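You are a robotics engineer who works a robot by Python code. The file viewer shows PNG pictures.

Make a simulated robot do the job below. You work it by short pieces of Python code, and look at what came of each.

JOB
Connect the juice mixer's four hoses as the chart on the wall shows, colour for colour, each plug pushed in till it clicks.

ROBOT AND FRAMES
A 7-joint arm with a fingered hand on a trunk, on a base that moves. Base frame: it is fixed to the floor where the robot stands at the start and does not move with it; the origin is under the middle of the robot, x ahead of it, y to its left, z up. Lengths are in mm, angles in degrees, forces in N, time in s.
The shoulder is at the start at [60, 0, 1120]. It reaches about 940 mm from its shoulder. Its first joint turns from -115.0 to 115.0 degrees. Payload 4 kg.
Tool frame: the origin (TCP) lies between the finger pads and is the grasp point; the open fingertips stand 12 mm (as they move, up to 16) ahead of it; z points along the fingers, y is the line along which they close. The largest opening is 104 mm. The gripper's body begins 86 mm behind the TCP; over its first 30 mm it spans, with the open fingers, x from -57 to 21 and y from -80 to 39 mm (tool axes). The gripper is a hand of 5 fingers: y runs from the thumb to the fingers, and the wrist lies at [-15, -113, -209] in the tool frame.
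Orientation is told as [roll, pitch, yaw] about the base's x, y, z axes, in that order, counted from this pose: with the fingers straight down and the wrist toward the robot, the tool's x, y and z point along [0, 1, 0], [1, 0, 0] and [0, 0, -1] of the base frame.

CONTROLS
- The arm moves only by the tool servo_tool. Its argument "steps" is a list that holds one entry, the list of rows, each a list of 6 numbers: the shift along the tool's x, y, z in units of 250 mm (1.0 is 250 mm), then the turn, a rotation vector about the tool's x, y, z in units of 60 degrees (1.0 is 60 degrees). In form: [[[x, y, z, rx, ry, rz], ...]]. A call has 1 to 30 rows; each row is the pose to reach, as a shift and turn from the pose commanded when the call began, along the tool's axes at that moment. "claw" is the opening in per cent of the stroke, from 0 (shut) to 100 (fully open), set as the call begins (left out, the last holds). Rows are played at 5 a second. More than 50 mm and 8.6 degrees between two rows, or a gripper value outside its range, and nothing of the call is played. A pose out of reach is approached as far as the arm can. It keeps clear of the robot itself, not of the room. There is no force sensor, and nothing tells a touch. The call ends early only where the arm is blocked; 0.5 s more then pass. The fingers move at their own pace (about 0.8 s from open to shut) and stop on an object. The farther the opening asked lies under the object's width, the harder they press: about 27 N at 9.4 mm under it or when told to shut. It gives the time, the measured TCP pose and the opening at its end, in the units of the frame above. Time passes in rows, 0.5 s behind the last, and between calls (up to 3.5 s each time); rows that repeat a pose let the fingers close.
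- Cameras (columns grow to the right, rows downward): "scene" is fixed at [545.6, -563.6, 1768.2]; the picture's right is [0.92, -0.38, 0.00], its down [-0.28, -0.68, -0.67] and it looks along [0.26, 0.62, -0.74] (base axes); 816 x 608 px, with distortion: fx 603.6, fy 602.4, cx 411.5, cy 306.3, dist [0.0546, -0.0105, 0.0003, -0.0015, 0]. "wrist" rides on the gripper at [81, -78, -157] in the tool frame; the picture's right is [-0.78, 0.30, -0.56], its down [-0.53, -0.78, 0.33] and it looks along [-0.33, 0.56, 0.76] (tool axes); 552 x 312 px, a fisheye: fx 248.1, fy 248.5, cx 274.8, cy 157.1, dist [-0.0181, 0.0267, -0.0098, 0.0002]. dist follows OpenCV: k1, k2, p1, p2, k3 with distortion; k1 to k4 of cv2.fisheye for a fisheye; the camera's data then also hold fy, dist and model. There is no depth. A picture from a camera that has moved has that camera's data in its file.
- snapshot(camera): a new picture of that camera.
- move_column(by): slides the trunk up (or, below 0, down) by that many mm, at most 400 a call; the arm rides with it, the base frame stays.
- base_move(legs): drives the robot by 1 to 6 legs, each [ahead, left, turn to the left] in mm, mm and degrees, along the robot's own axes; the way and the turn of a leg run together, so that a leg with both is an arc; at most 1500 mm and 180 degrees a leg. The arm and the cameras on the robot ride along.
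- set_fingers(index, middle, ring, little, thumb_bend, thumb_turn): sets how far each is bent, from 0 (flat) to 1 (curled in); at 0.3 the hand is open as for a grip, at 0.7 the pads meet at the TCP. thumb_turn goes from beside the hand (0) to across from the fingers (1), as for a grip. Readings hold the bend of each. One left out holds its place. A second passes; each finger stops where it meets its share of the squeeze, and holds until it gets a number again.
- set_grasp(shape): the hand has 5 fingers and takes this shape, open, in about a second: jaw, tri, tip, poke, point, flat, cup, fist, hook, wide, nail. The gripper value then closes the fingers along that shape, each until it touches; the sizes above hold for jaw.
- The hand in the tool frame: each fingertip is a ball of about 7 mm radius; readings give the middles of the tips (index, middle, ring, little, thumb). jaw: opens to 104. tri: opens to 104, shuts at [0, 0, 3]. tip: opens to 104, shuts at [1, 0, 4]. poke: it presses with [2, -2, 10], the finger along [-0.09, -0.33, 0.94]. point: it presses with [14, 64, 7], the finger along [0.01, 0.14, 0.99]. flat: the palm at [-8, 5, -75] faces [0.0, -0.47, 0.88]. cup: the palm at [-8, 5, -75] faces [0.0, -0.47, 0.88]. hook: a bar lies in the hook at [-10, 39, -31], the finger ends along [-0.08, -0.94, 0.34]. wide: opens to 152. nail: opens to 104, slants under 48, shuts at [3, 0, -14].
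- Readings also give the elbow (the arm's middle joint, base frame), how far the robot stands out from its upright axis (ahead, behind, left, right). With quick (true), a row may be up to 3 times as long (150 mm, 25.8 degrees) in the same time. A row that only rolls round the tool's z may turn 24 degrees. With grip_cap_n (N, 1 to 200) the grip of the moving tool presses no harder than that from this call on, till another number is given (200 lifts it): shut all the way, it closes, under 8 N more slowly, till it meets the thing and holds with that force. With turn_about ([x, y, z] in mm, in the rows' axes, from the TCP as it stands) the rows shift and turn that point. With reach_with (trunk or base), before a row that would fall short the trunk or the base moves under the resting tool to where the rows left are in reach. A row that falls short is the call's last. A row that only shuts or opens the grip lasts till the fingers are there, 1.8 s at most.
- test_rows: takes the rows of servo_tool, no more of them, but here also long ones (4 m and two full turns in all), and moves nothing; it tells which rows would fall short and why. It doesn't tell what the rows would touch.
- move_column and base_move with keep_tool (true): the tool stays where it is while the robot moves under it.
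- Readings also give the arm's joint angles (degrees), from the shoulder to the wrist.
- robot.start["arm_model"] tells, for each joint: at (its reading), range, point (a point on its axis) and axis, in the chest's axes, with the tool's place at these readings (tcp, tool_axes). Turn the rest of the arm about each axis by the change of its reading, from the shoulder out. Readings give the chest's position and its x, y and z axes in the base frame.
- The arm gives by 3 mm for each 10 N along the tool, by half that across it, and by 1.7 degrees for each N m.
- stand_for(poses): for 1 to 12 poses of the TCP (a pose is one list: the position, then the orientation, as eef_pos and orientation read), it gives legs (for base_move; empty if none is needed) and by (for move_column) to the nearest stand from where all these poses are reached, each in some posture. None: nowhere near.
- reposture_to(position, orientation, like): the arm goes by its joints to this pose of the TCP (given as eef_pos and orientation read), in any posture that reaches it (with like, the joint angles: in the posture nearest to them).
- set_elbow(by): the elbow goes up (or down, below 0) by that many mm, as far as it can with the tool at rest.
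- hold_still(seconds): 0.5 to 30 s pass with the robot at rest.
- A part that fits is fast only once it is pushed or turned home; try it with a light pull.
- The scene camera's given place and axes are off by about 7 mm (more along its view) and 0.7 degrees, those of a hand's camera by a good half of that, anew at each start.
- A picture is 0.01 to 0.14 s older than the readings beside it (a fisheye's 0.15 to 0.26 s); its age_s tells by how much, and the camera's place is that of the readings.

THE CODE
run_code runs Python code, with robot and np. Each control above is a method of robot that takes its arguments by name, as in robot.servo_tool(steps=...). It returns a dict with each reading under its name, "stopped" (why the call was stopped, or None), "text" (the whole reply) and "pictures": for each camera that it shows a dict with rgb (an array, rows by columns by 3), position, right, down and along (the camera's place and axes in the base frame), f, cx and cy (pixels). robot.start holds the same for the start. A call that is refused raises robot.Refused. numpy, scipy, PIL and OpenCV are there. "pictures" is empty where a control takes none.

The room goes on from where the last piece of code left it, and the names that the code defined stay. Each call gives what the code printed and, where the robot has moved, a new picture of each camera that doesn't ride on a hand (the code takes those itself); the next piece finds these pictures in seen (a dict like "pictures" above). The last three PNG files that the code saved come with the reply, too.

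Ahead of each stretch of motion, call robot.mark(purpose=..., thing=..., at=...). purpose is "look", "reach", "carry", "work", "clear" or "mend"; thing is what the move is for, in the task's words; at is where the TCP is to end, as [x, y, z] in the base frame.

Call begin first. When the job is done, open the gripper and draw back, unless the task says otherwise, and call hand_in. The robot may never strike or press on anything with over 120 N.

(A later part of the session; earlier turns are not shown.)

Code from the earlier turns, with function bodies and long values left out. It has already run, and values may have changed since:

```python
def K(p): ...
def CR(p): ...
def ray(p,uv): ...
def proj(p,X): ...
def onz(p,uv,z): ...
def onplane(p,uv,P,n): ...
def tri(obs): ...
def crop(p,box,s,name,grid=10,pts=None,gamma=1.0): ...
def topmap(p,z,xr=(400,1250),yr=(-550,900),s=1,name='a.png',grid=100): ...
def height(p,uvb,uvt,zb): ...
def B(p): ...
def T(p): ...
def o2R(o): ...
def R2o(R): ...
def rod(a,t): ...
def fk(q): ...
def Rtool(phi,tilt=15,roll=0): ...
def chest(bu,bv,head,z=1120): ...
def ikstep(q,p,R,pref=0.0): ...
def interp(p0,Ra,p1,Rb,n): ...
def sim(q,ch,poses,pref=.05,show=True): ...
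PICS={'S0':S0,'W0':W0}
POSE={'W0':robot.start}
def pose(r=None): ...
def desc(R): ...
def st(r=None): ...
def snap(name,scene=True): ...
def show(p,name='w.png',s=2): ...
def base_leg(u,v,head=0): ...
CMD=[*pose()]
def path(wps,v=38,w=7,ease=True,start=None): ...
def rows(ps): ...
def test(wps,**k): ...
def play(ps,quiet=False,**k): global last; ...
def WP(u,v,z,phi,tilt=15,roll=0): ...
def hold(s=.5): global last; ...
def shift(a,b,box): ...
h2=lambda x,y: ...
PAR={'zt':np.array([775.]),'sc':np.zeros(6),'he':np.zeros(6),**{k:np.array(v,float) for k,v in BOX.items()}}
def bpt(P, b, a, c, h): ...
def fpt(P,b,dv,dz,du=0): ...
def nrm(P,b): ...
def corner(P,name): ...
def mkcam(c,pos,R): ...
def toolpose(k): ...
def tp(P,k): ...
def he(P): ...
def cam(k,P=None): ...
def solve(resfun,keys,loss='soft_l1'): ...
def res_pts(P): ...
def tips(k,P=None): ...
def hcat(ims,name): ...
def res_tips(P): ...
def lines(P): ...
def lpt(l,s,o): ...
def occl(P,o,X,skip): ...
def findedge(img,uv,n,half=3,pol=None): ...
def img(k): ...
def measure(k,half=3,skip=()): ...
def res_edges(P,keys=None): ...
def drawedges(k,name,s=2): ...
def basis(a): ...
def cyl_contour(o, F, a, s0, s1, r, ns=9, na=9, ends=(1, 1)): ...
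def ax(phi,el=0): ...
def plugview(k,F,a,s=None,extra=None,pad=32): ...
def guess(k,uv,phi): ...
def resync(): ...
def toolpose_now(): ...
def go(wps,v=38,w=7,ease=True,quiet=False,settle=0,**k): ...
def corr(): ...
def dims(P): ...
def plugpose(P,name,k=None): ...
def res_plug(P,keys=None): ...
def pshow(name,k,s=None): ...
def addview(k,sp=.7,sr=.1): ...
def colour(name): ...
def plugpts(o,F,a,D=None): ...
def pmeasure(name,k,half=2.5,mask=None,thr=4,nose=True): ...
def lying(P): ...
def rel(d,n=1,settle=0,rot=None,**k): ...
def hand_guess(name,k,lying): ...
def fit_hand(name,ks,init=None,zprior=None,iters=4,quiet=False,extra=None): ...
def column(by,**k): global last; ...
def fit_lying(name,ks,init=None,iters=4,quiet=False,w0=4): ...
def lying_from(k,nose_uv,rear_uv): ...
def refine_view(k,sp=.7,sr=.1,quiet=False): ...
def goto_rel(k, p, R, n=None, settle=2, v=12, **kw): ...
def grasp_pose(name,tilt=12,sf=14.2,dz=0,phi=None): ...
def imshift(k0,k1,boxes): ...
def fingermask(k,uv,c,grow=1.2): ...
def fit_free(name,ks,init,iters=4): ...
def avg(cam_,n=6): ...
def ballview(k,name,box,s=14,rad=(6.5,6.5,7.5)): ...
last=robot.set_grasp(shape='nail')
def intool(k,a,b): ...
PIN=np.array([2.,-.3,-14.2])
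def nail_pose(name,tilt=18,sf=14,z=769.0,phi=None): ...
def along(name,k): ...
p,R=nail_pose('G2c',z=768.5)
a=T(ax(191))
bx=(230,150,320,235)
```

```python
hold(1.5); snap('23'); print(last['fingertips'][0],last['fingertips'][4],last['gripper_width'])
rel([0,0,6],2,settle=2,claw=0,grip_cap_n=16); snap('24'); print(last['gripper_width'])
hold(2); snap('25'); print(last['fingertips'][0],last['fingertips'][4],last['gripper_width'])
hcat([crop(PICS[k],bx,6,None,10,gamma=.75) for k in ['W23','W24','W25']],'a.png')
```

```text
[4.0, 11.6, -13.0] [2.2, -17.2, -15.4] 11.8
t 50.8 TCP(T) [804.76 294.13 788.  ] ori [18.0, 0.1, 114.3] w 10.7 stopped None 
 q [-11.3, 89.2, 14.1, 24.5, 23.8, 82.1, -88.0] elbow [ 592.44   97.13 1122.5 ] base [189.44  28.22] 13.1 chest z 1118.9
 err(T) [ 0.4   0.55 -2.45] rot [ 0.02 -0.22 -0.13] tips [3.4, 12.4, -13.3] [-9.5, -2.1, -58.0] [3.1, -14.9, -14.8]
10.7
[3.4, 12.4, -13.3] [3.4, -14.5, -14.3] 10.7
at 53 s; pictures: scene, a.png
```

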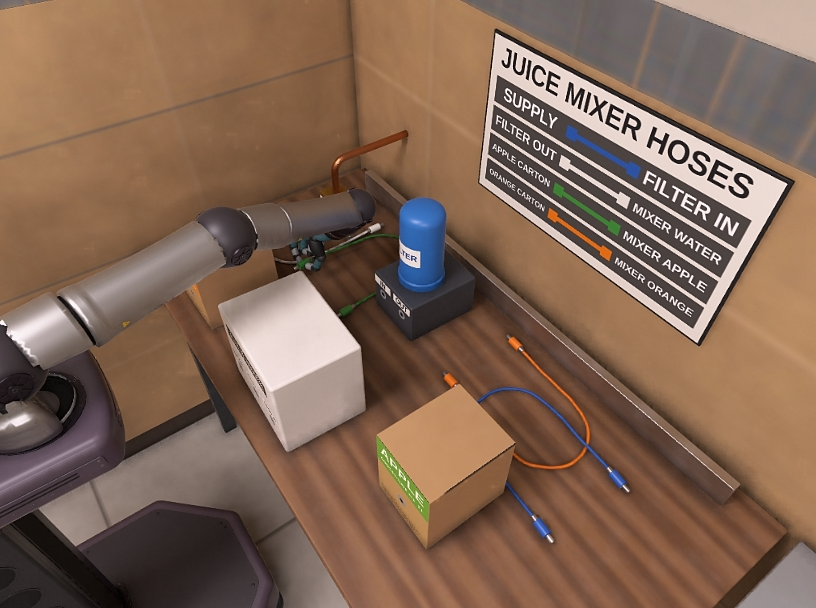

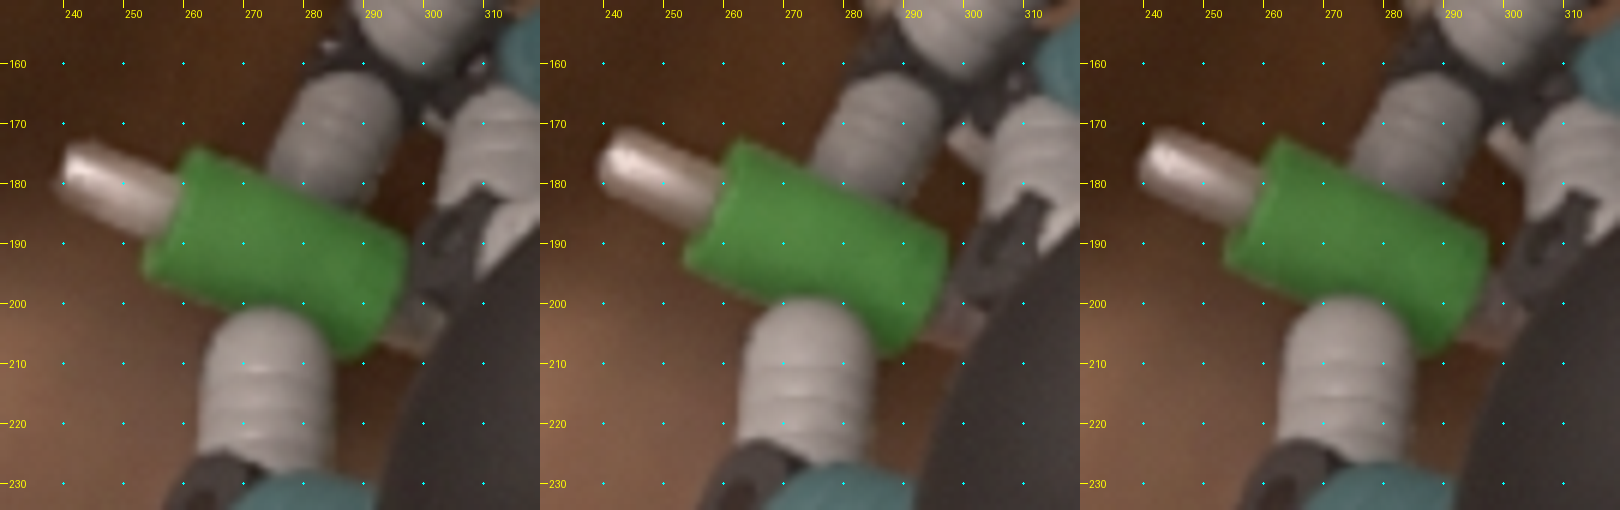

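```python
def held(): return last['gripper_width']>7
go([(CMD[0]+B([-12,-12,90]),CMD[1])],v=22,settle=1); snap('26')
if held():
    column(290); hold(); snap('27')
print(last['gripper_width'])
hcat([crop(PICS[k],bx,6,None,10,gamma=.75) for k in ['W25','W26','W27']],'a.png'); show(PICS['W27'])
```

```text
t 54.5 TCP(T) [792.29 280.13 879.5 ] ori [18.0, 0.1, 114.3] w 10.7 stopped None 
 q [-8.2, 73.9, 15.1, 40.7, 23.8, 81.1, -87.3] elbow [ 585.39   77.84 1215.5 ] base [189.44  28.22] 13.1 chest z 1118.8
 err(T) [-0.07 -1.45 -0.95] rot [ 0.02 -0.22 -0.13] tips [3.4, 12.4, -13.3] [-9.5, -2.1, -58.0] [3.4, -14.5, -14.3]
t 59.1 TCP(T) [ 792.64  279.43 1170.  ] ori [18.1, 0.1, 114.4] w 10.8 stopped None 
 q [-8.6, 73.5, 14.0, 40.7, 24.8, 81.5, -87.5] elbow [ 585.22   80.14 1503.9 ] base [189.44  28.22] 13.1 chest z 1404.1
10.6
at 60 s; pictures: scene, a.png, w.png
```

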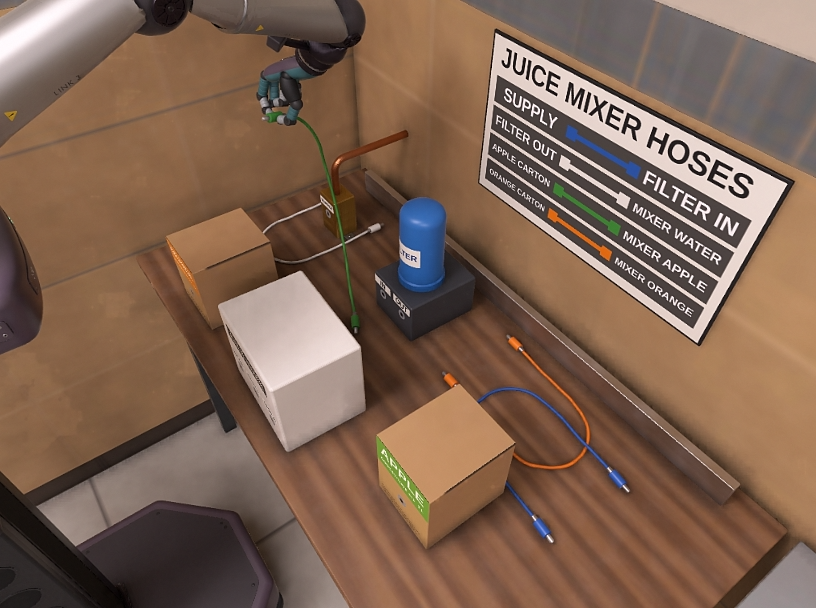

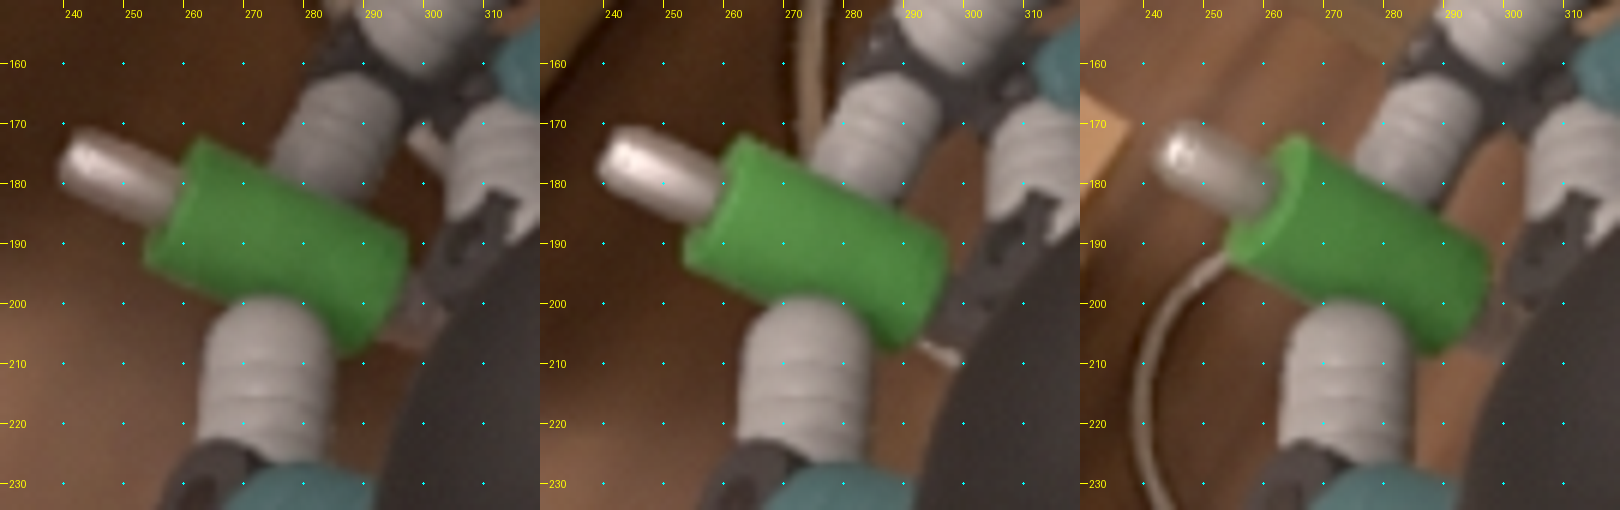

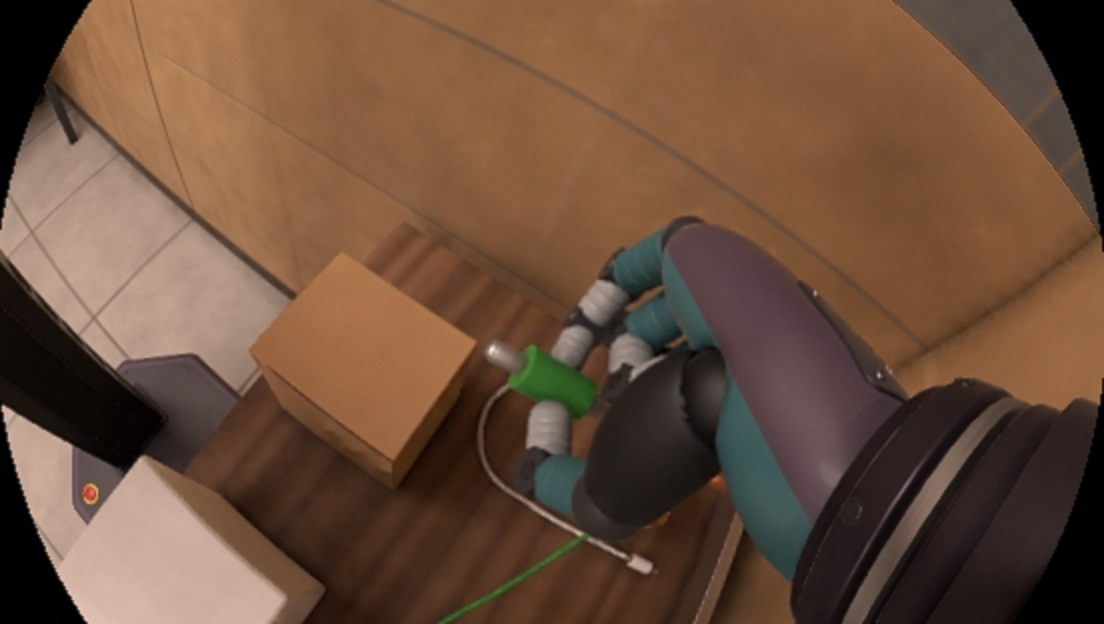

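```python
def fingermask(k,uv,c,grow=1.2):
    p,R=tp(PAR,'W'+k[1:]); tt=np.array(POSE['W'+k[1:]]['fingertips']); m=np.zeros(len(uv),bool)
    for i,d,r in ((0,(0.05,.82,-.57),6.5),(4,(0.1,-.95,-.3),7.5)):
        if k[0]=='W' and i!=4: continue
        if k[0]=='S' and (R[:,1]@(c['position']-p)/np.linalg.norm(c['position']-p))*(1 if i!=4 else -1)<-.3: continue
        for s in np.arange(0,28,4.):
            X=p+R@(tt[i]+np.array(d)*s); rr_=(r+s*.04)*c['f']/np.linalg.norm(X-c['position'])+grow*(1 if k[0]=='W' else .5)
            m|=np.linalg.norm(uv-proj(c,X),axis=1)<rr_
    return m
for k in ['W21','W22','W25','W26','W27']: refine_view(k,quiet=True)
ims=[]
for k,pt in [('21',18),('25',12),('26',10),('27',-5)]:
    PAR['hG']=np.array([3+17*np.cos(np.radians(pt)),-2,-18+17*np.sin(np.radians(pt)),0,pt])
    fit_hand('hG',['W'+k]); PAR['hG'+k]=PAR['hG'].copy()
    ims.append((pshow('hG','W'+k,6),pshow('hG','S'+k,12)))
hcat([i[0] for i in ims],'a.png'); hcat([i[1] for i in ims],'b.png')
crop(PICS['S27'],(250,80,330,150),14,'c.png',10,gamma=.7)
```

```text
hG [ 19.24  -1.4  -12.89  -5.19   8.1 ] sd [0.58 0.93 1.76 1.79 3.51] rms [0.45] n [29]
hG [ 20.74  -3.54 -16.53  -5.27   5.42] sd [0.62 0.99 1.78 1.83 3.34] rms [0.34] n [28]
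hG [ 21.17  -3.88 -17.66  -5.25   3.45] sd [0.6  0.95 1.72 1.59 2.93] rms [0.25] n [28]
hG [ 20.42  -4.14 -20.01  -6.28  -6.1 ] sd [0.74 1.02 1.84 1.21 2.2 ] rms [0.44] n [29]
at 60 s; pictures: a.png, b.png, c.png
```

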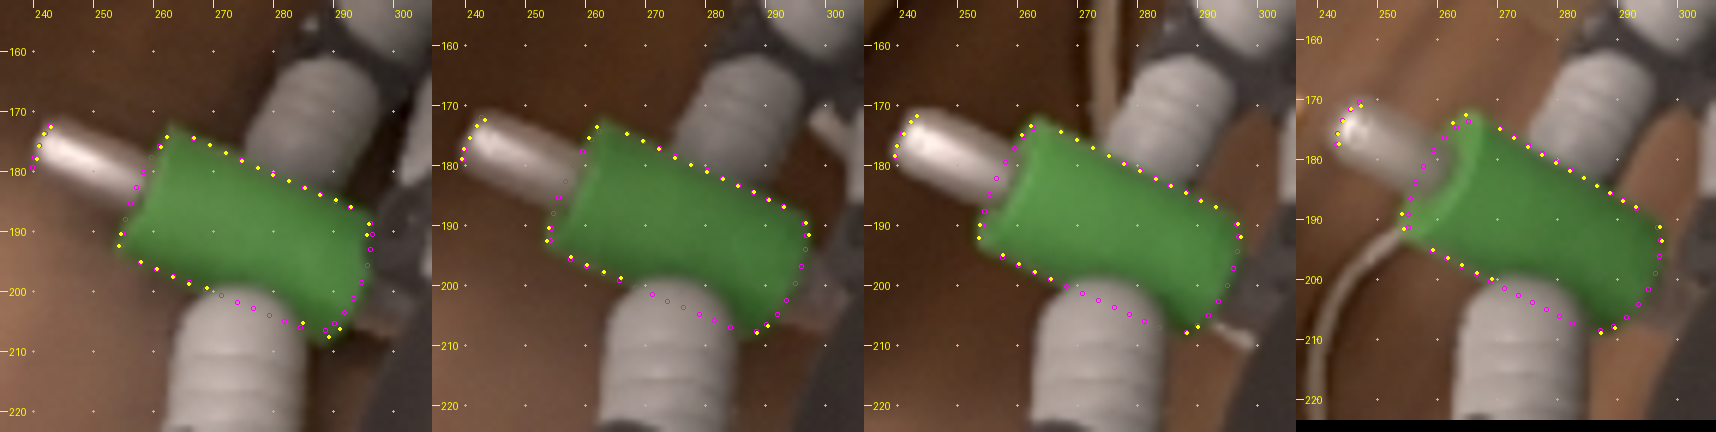

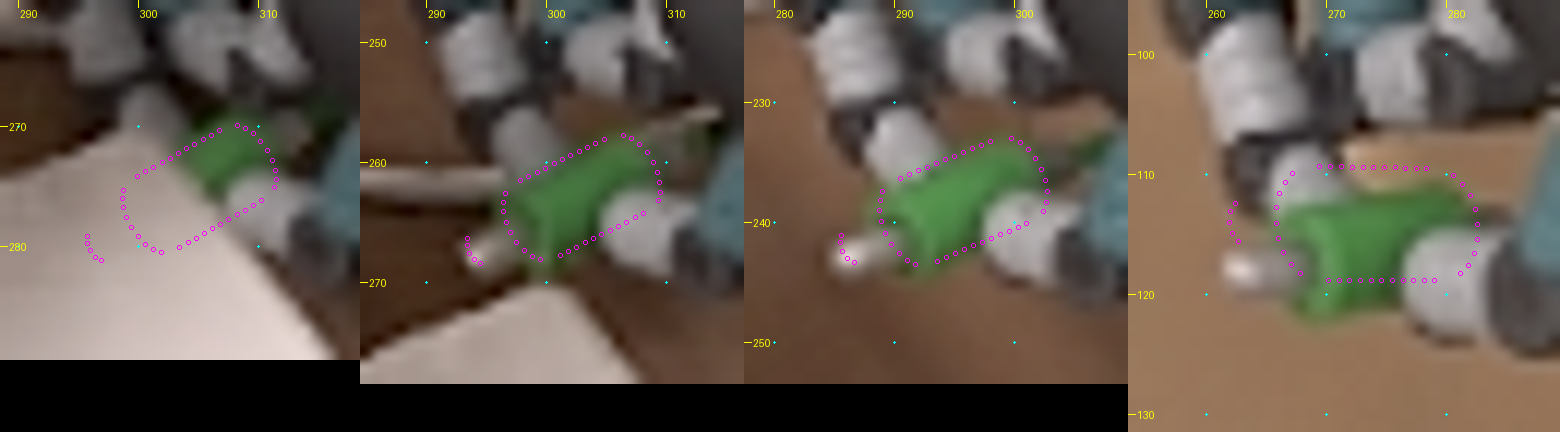

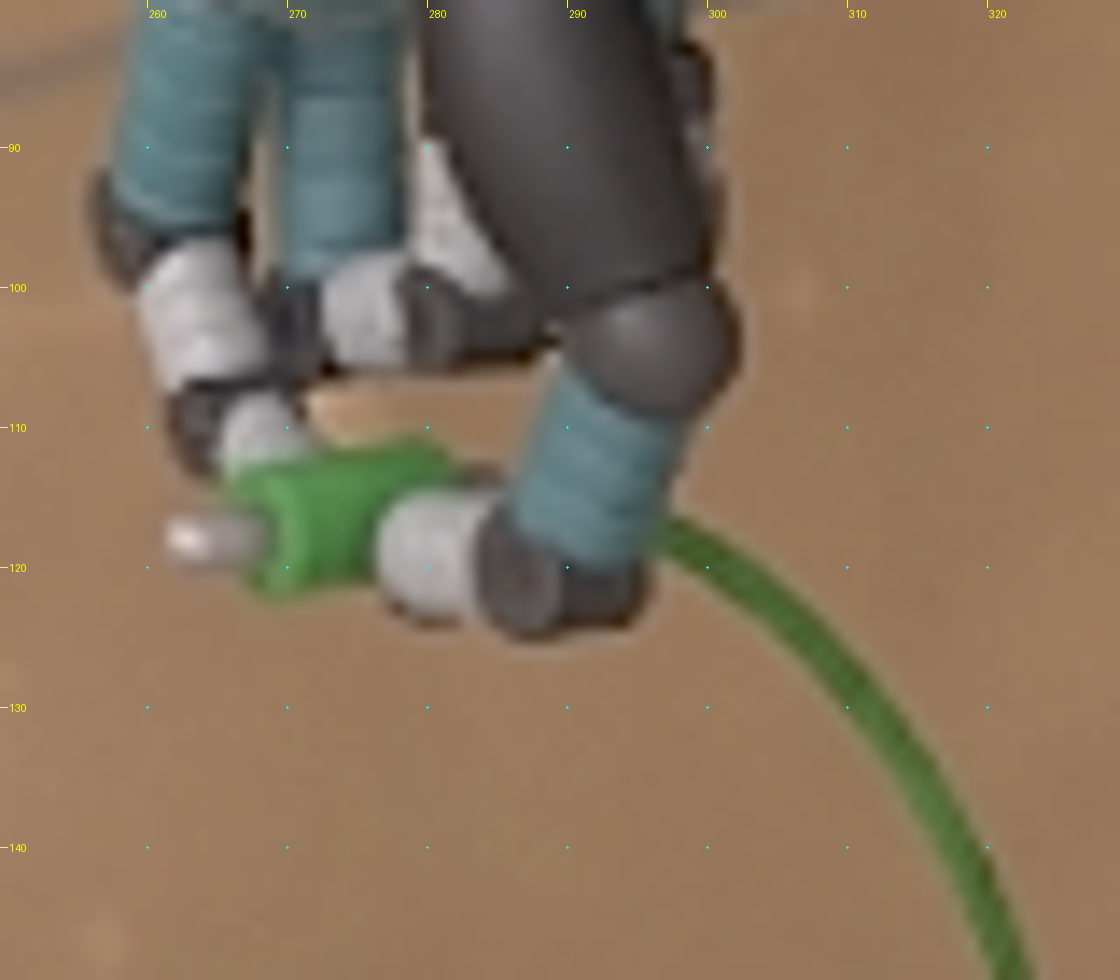

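```python
hold(1.5); snap('28')
rel([0,0,10],2,settle=1,claw=0,grip_cap_n=200); snap('29'); print(last['gripper_width'])
hold(2); snap('30'); print(last['fingertips'][0],last['fingertips'][4],last['gripper_width'])
bx=(232,160,307,220)
hcat([crop(PICS[k],bx,5,None,10,gamma=.75) for k in ['W27','W28','W29','W30']],'a.png')
hcat([crop(PICS[k],(255,95,305,135),8,None,10,proj(cam(k),tips('W'+k[1:])[[0,4]]),gamma=.75) for k in ['S27','S28','S29','S30']],'b.png')
```

```text
t 66.8 TCP(T) [ 792.1   280.18 1181.3 ] ori [18.1, 0.1, 114.4] w 9.6 stopped None 
 q [-8.5, 72.4, 14.1, 41.0, 24.8, 82.1, -86.9] elbow [ 581.49   77.84 1510.1 ] base [189.44  28.22] 13.1 chest z 1403.9
 err(T) [-0.52 -0.44  0.78] rot [ 0.06 -0.01  0.08] tips [3.0, 11.5, -12.1] [-9.5, -2.1, -58.0] [2.5, -14.0, -15.8]
9.6
[3.0, 11.5, -12.1] [1.9, -14.5, -14.8] 9.5
at 70 s; pictures: scene, a.png, b.png
```

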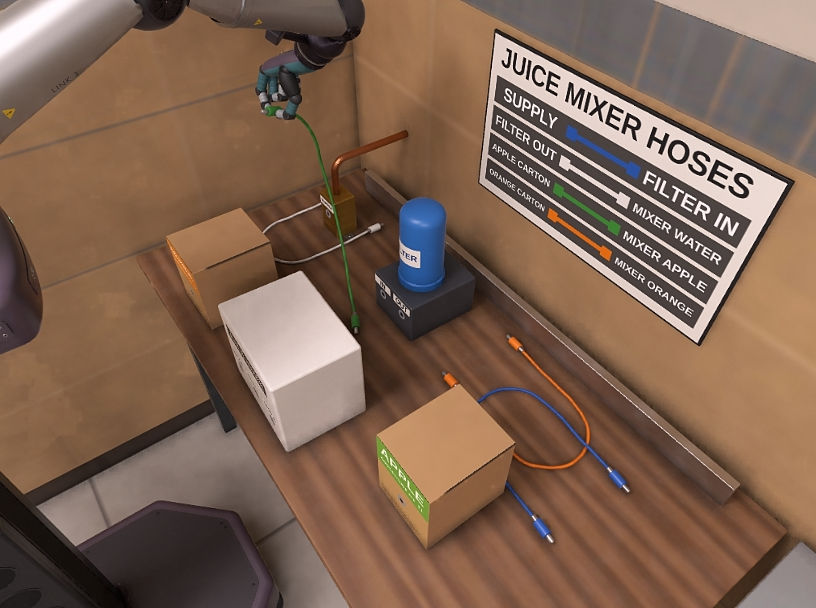

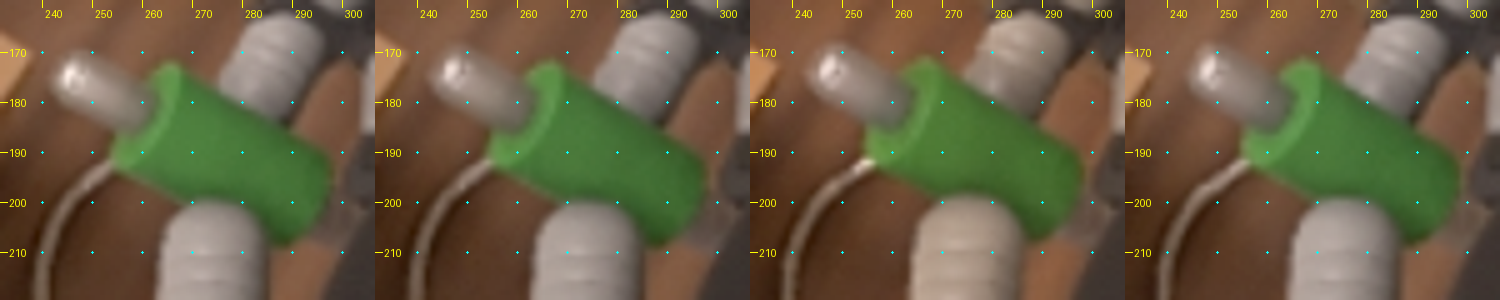

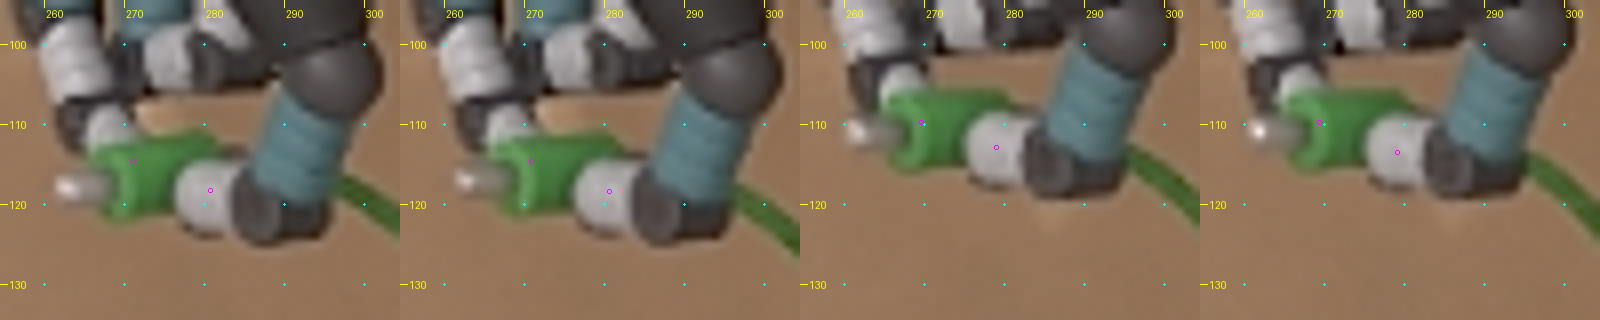

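```python
print(T(onz(cam('S30'),(357,332),765)))
robot.mark(purpose='carry',thing='green hose',at=B([600,-315,810]).tolist())
wps=[WP(785,170,1250,150,18),WP(790,110,1400,110,18),WP(790,20,1500,65,18)]
test(wps,v=32,w=6)
go(wps,v=32,w=6,settle=2); snap('31'); show(PICS['W31'])
```

```text
[811.28  75.29 765.  ]
23 rows: every row is in reach
fingertips at the last pose, as now bent (base frame): [[776.0, 197.0, 1514.0], [757.0, 174.0, 1553.0], [751.0, 158.0, 1554.0], [748.0, 145.0, 1555.0], [750.0, 200.0, 1515.0]]
t 75.3 TCP(T) [ 789.92   18.1  1499.3 ] ori [18.0, 0.0, -11.8] w 10.1 stopped None 
 q [-8.9, 9.6, -16.2, 89.8, 7.2, 40.6, 21.5] elbow [ 311.19   38.9  1750.5 ] base [189.44  28.22] 13.1 chest z 1404.3
 err(T) [-0.08 -1.9  -0.7 ] rot [-0.   -0.   -0.15] tips [2.9, 10.8, -13.4] [-9.5, -2.1, -58.0] [1.9, -14.5, -14.8]
at 76 s; pictures: scene, w.png
```

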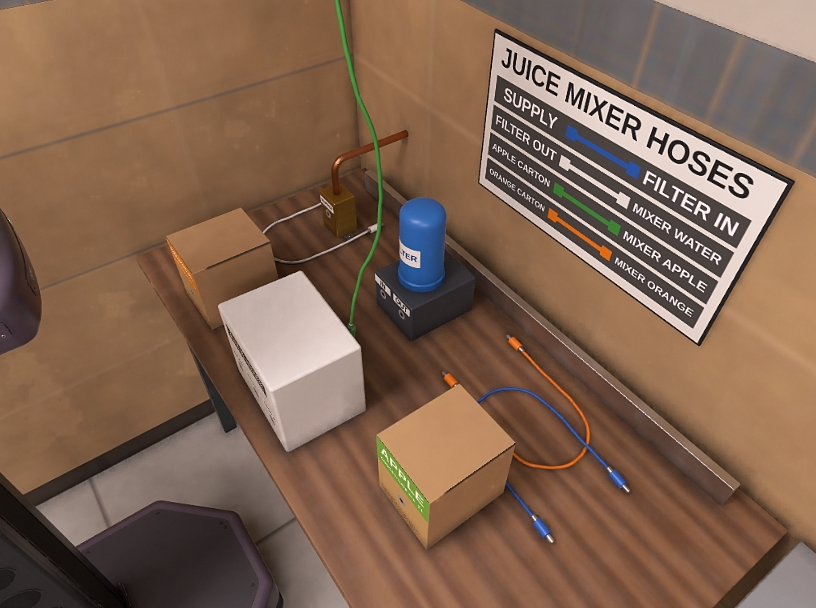

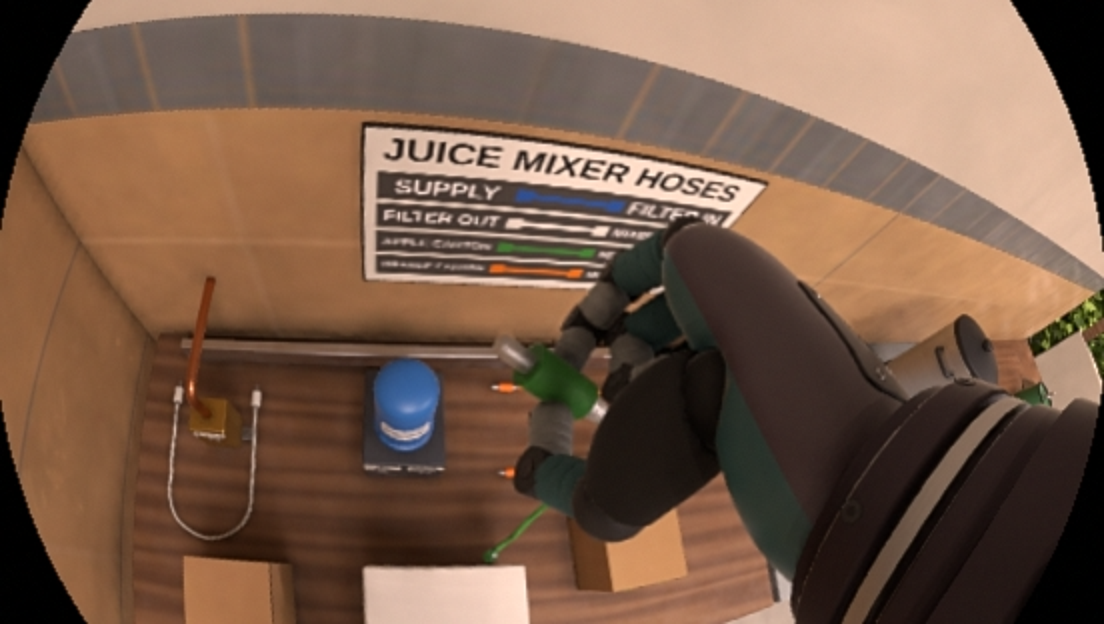

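```python
snap('32'); refine_view('W32',1.5,.15)
hcat([crop(PICS['W32'],(225,150,315,295),5,None,10,gamma=.75),crop(PICS['S32'],(320,280,390,360),9,None,10,gamma=.75)],'a.png')
X,e=tri([(cam('S32'),(351,331)),(cam('W32'),(245.5,277.5))]); print(T(X),e)
```

```text
W32 d [ 1.24  0.21 -1.57  0.05  0.25  0.03] 107 0.13
[733.31 -56.02 947.37] [4.15 4.15]
at 78 s; pictures: a.png
```

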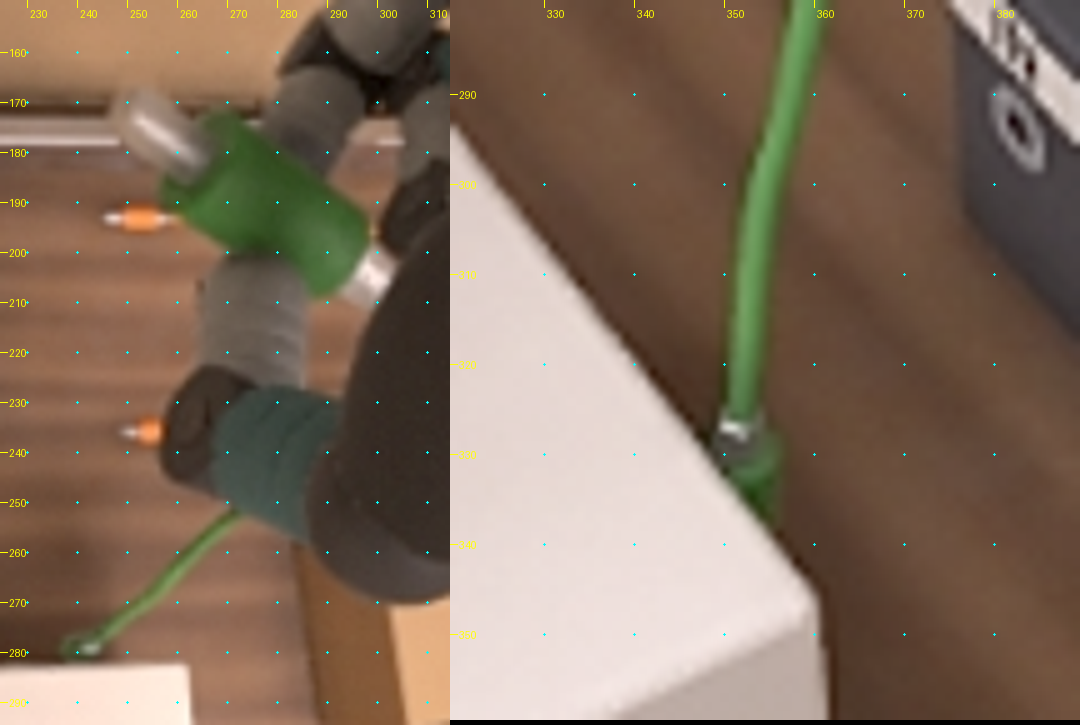

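```python
def base_to(u,v,head=0,**k):
    global last
    last=robot.base_move(legs=[base_leg(u,v,head)],**k); resync(); st()
wps=[WP(805,-30,1555,50,26),WP(835,-190,1560,15,42)]
test(wps,v=30,w=6)
go(wps,v=30,w=6)
if held(): base_to(195,-235)
wps=[WP(900,-560,1520,3,46),WP(930,-605,1410,0,46)]
test(wps,v=28,w=6)
```

```text
11 rows: every row is in reach
fingertips at the last pose, as now bent (base frame): [[856.0, -7.0, 1572.0], [816.0, -14.0, 1597.0], [800.0, -19.0, 1592.0], [789.0, -25.0, 1587.0], [843.0, 14.0, 1572.0]]
t 80.9 TCP(T) [ 836.11 -193.07 1557.7 ] ori [41.9, -0.1, -61.7] w 10.1 stopped None 
 q [-5.5, 16.3, -33.2, 82.2, -0.7, 30.9, 68.0] elbow [ 350.8    39.06 1738.4 ] base [189.44  28.22] 13.1 chest z 1404.3
 err(T) [ 1.11 -3.07 -2.3 ] rot [-0.12  0.07 -0.05] tips [2.8, 11.7, -13.3] [-9.5, -2.1, -58.0] [1.9, -14.5, -14.8]
t 83.5 TCP(T) [ 839.58 -459.99 1558.4 ] ori [41.9, 0.2, -62.0] w 10.1 stopped None 
 q [-5.2, 16.3, -33.0, 82.1, -0.3, 31.3, 67.7] elbow [ 353.56 -225.63 1738.9 ] base [ 199.78 -231.79] 13.1 chest z 1403.6
11 rows: every row is in reach
fingertips at the last pose, as now bent (base frame): [[1039.0, -387.0, 1422.0], [997.0, -383.0, 1444.0], [980.0, -384.0, 1437.0], [969.0, -387.0, 1432.0], [1032.0, -362.0, 1422.0]]
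at 84 s; pictures: scene
```

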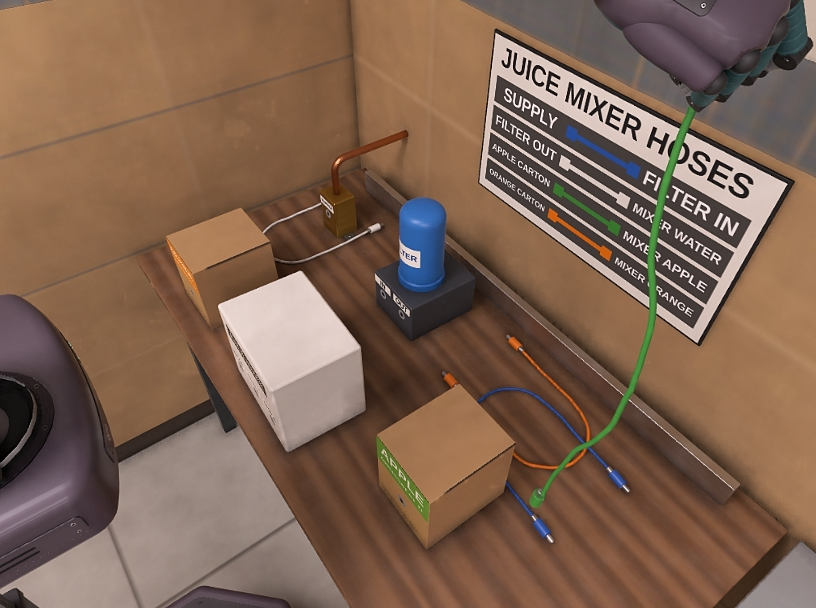

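```python
snap('33'); show(PICS['W33']); crop(PICS['S33'],(500,440,600,560),6,'a.png',10)
for z in (940,970,1000): print(T(onz(cam('S33'),(537,499),z)))
```

```text
[ 782.77 -471.76  940.  ]
[ 768.94 -479.34  970.  ]
[ 755.11 -486.92 1000.  ]
at 88 s; pictures: w.png, a.png
```

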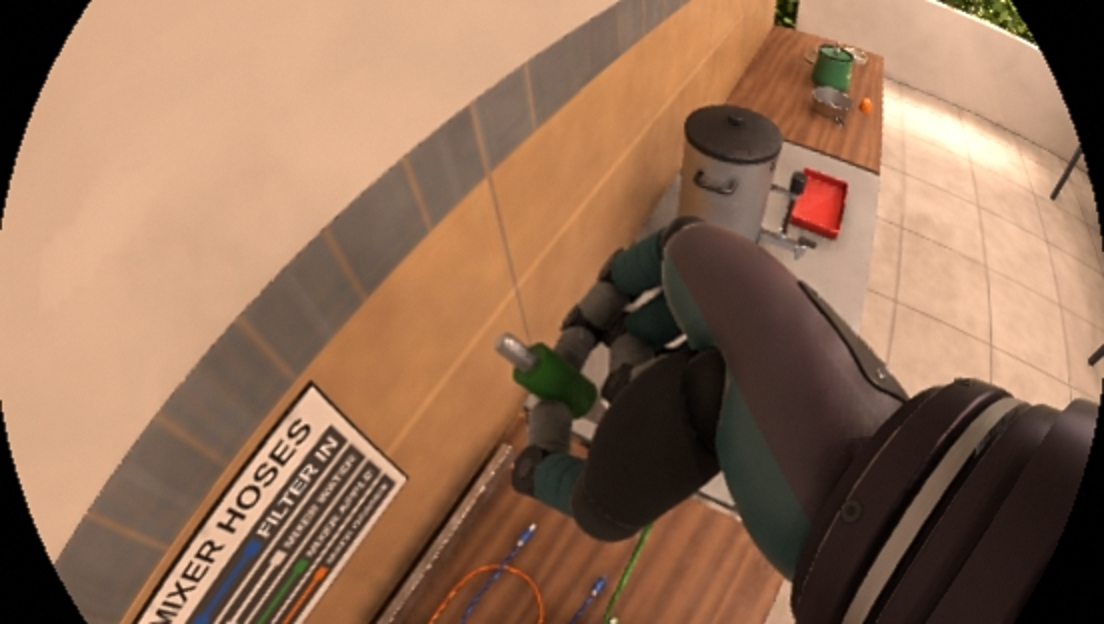

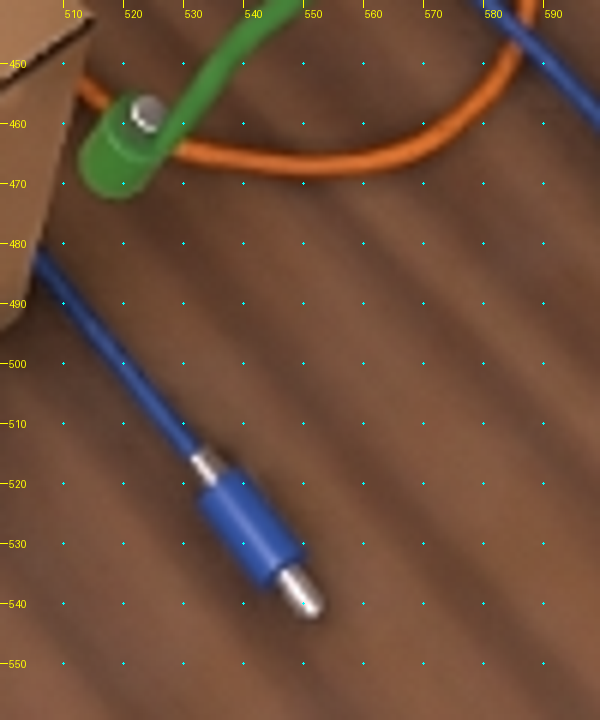

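```python
wps=[WP(900,-545,1520,3,46),WP(930,-580,1415,0,46)]
go(wps,v=25,w=6,settle=2); snap('34'); show(PICS['W34'])
i0=crop(PICS['S34'],(560,400,760,600),4,None,20)
hold(.5); snap('35')
hcat([i0,crop(PICS['S35'],(560,400,760,600),4,None,20)],'a.png')
```

```text
t 94.8 TCP(T) [ 927.99 -579.84 1416.4 ] ori [46.0, 0.0, -76.5] w 10.0 stopped None 
 q [3.8, 45.2, -36.7, 69.1, 8.0, 18.4, 81.0] elbow [ 507.47 -254.86 1645.8 ] base [ 199.75 -231.89] 13.1 chest z 1404.1
 err(T) [-2.01  0.16  1.4 ] rot [-0.    0.    0.15] tips [2.8, 11.7, -13.3] [-9.5, -2.1, -58.0] [1.9, -14.5, -14.8]
at 96 s; pictures: scene, w.png, a.png
```

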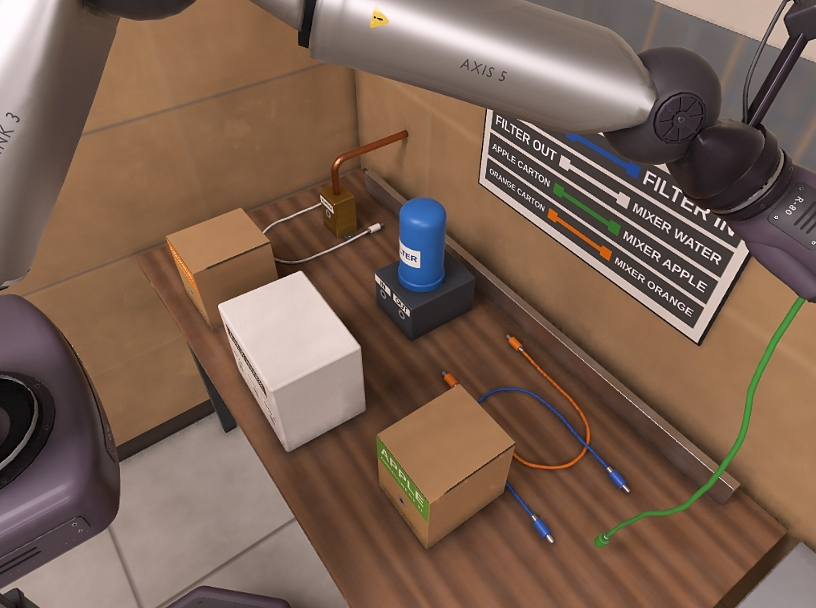

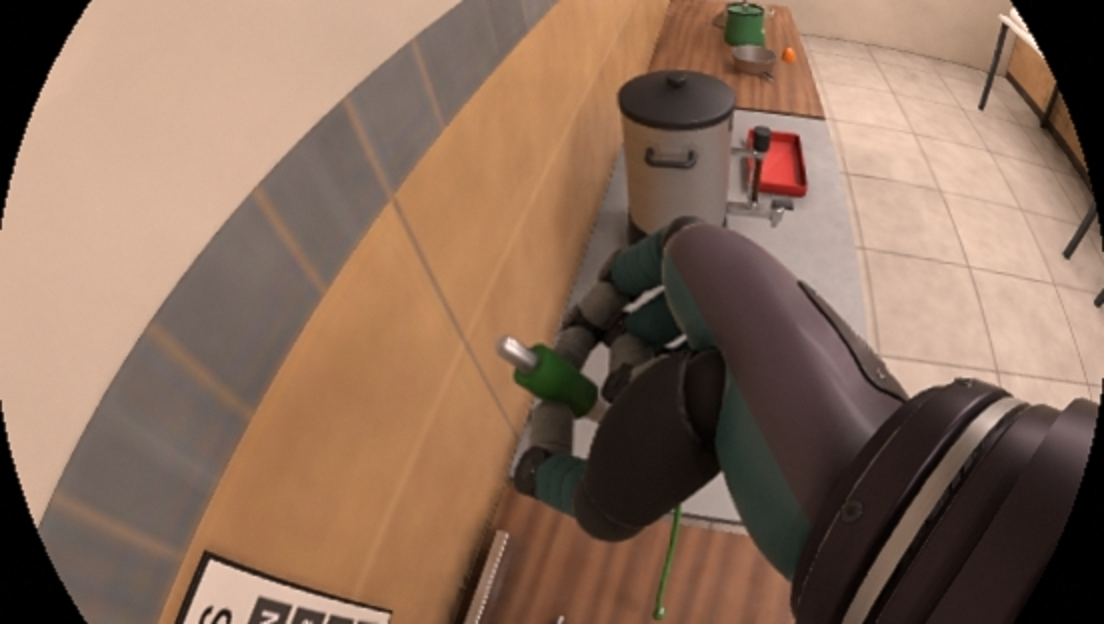

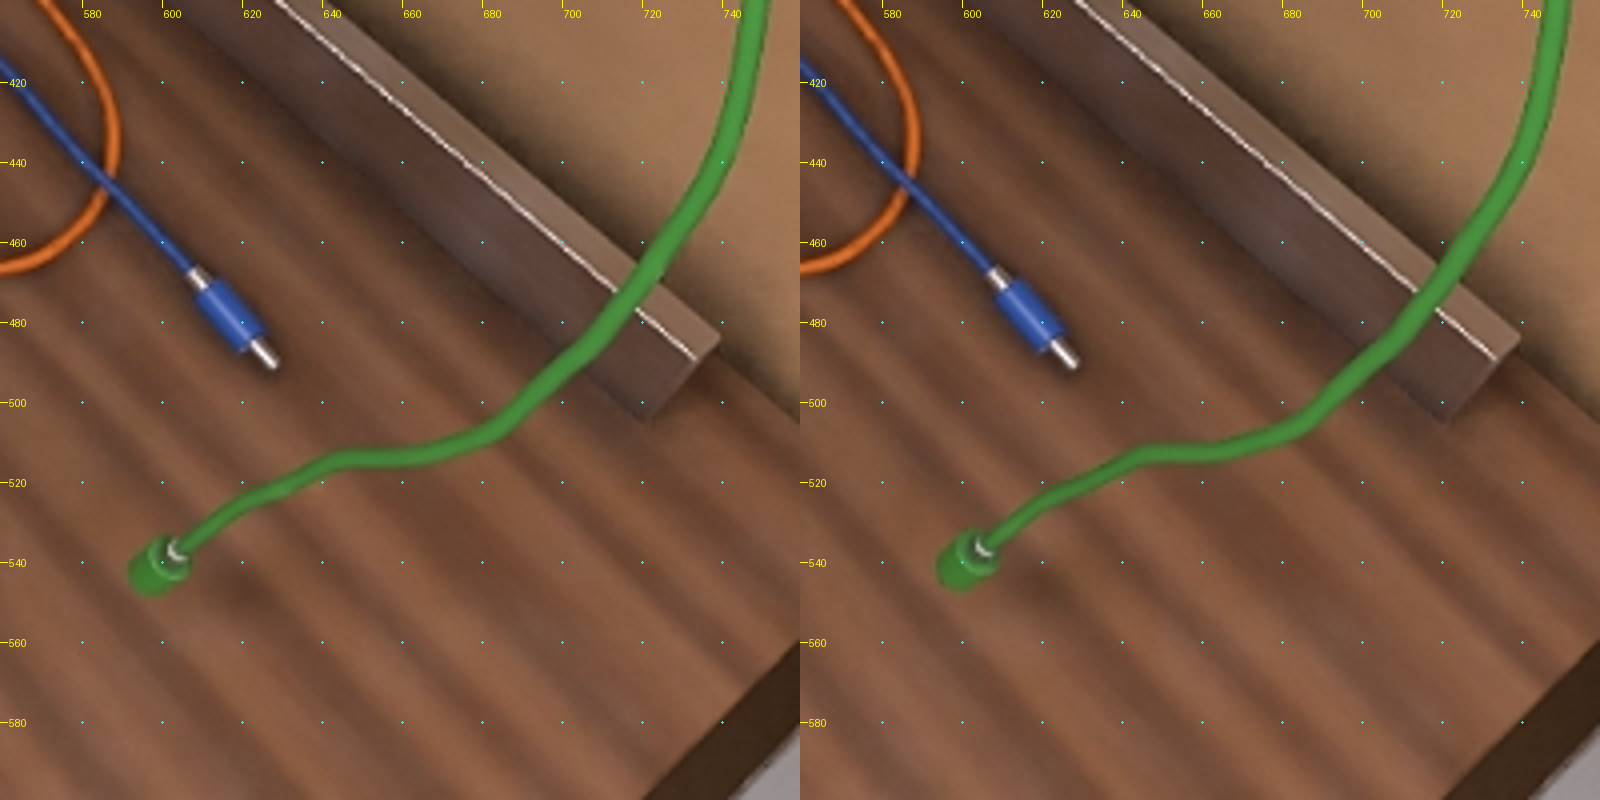

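```python
X,e=tri([(cam('S34'),(598,541.5)),(cam('W34'),h2(659,612))]); print(T(X),e)
wps=[WP(925,-585,1345,0,46),WP(850,-585,1270,0,44),WP(740,-560,1150,0,40),WP(680,-500,1050,0,36)]
test(wps,v=25,w=6)
```

```text
[ 856.79 -549.81  841.78] [0.87 0.87]
21 rows: every row is in reach
fingertips at the last pose, as now bent (base frame): [[774.0, -342.0, 1063.0], [736.0, -337.0, 1092.0], [719.0, -338.0, 1088.0], [706.0, -341.0, 1085.0], [767.0, -317.0, 1063.0]]
at 96 s; pictures: scene
```

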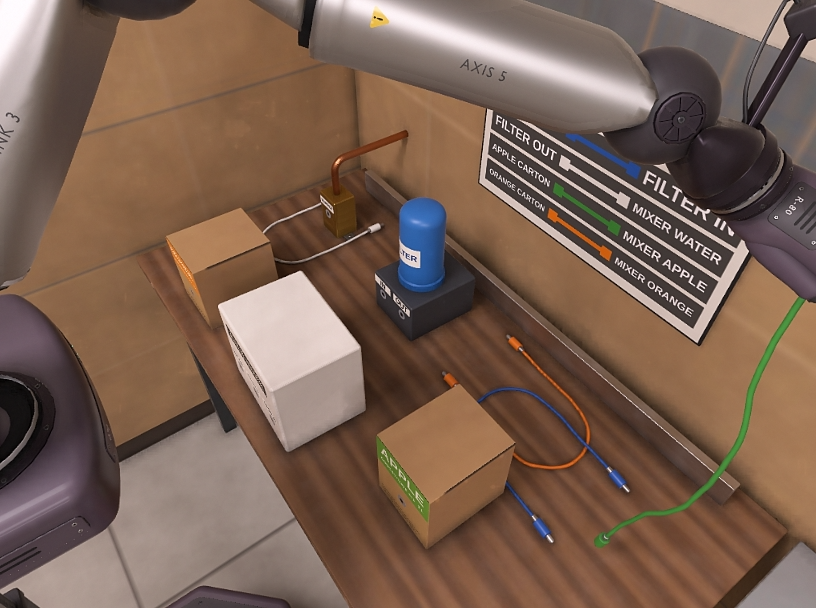

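```python
wps=[WP(932,-620,1378,0,46),WP(890,-622,1345,0,46),WP(830,-615,1295,0,44),WP(735,-590,1185,0,40),WP(680,-535,1065,0,36)]
go(wps,v=24,w=6,settle=1); snap('36'); show(PICS['W36'])
```

```text
t 101.3 TCP(T) [ 678.85 -535.72 1067.4 ] ori [36.2, -0.2, -76.8] w 10.1 stopped None 
 q [13.2, 63.9, -21.0, 113.5, 13.2, -39.2, 73.4] elbow [ 565.13 -310.27 1557.6 ] base [ 199.75 -231.89] 13.1 chest z 1404.1
 err(T) [-1.15 -0.72  2.4 ] rot [-0.2  -0.2  -0.15] tips [4.1, 11.4, -13.1] [-9.5, -2.1, -58.0] [3.2, -13.9, -16.3]
at 102 s; pictures: scene, w.png
```

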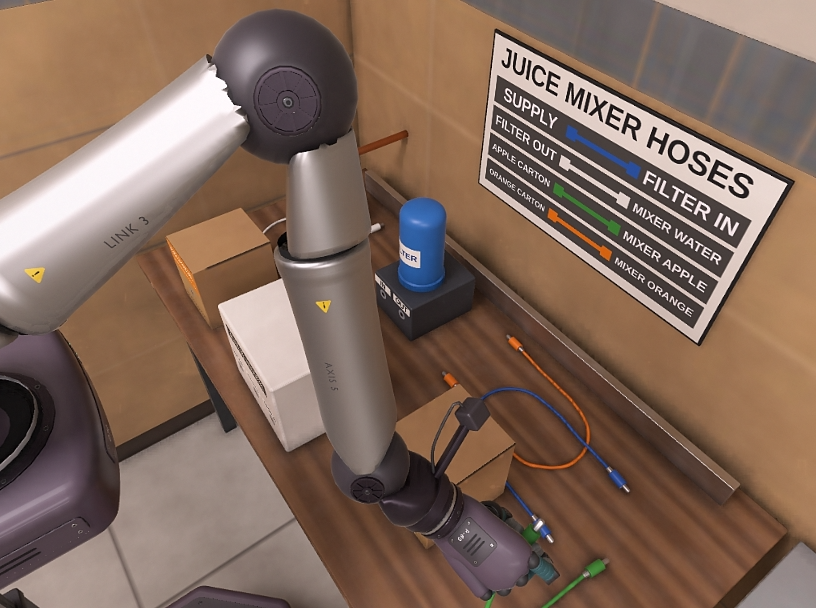

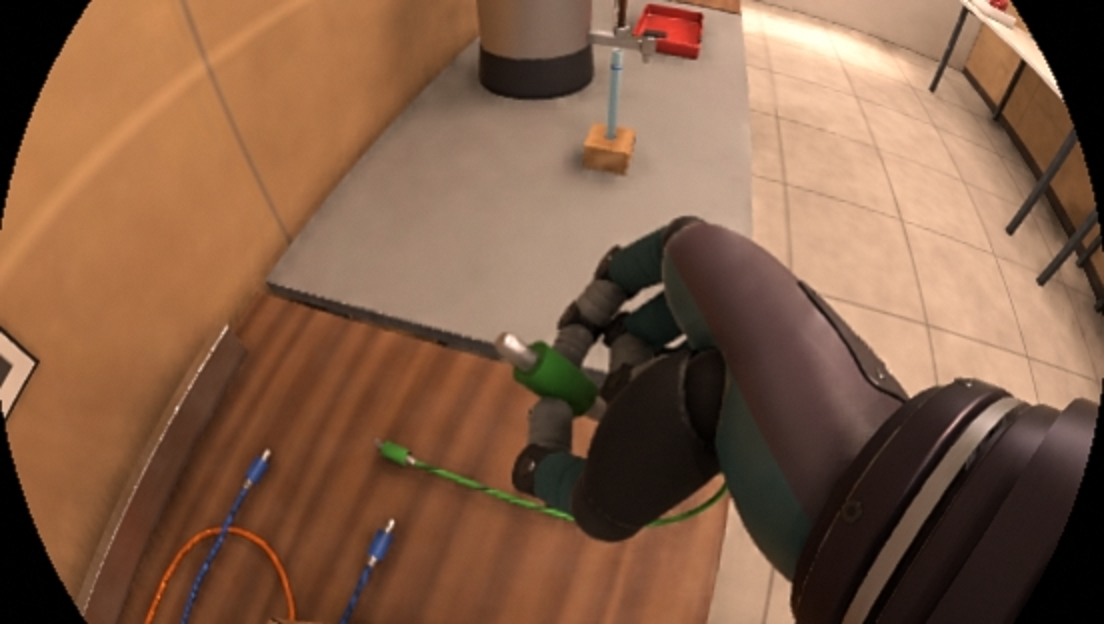

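```python
wps=[WP(625,-460,1030,0,42),WP(590,-365,1010,0,45)]
test(wps,v=28)
go(wps,v=28,settle=2); snap('37')
column(-170); hold(); snap('38'); show(PICS['W37'],'w1.png'); show(PICS['W38'])
```

```text
9 rows: every row is in reach
fingertips at the last pose, as now bent (base frame): [[655.0, -232.0, 1022.0], [611.0, -228.0, 1045.0], [595.0, -229.0, 1038.0], [583.0, -231.0, 1033.0], [646.0, -207.0, 1023.0]]
t 104.3 TCP(T) [ 588.83 -362.86 1010.7 ] ori [44.9, -0.2, -76.6] w 10.1 stopped None 
 q [1.4, 82.2, -1.9, 127.8, 35.3, -77.8, 81.4] elbow [ 602.97 -247.82 1452.6 ] base [ 199.75 -231.89] 13.1 chest z 1404.7
 err(T) [-1.17  2.14  0.7 ] rot [-0.2   0.1   0.05] tips [2.6, 12.0, -13.7] [-9.5, -2.1, -58.0] [3.6, -14.0, -14.9]
t 107.1 TCP(T) [ 588.32 -363.26  841.4 ] ori [44.9, -0.2, -76.6] w 10.1 stopped None 
 q [1.1, 82.0, -2.2, 127.9, 35.3, -77.4, 81.7] elbow [ 602.17 -243.42 1282.6 ] base [ 199.75 -231.89] 13.1 chest z 1232.7
at 108 s; pictures: scene, w1.png, w.png
```

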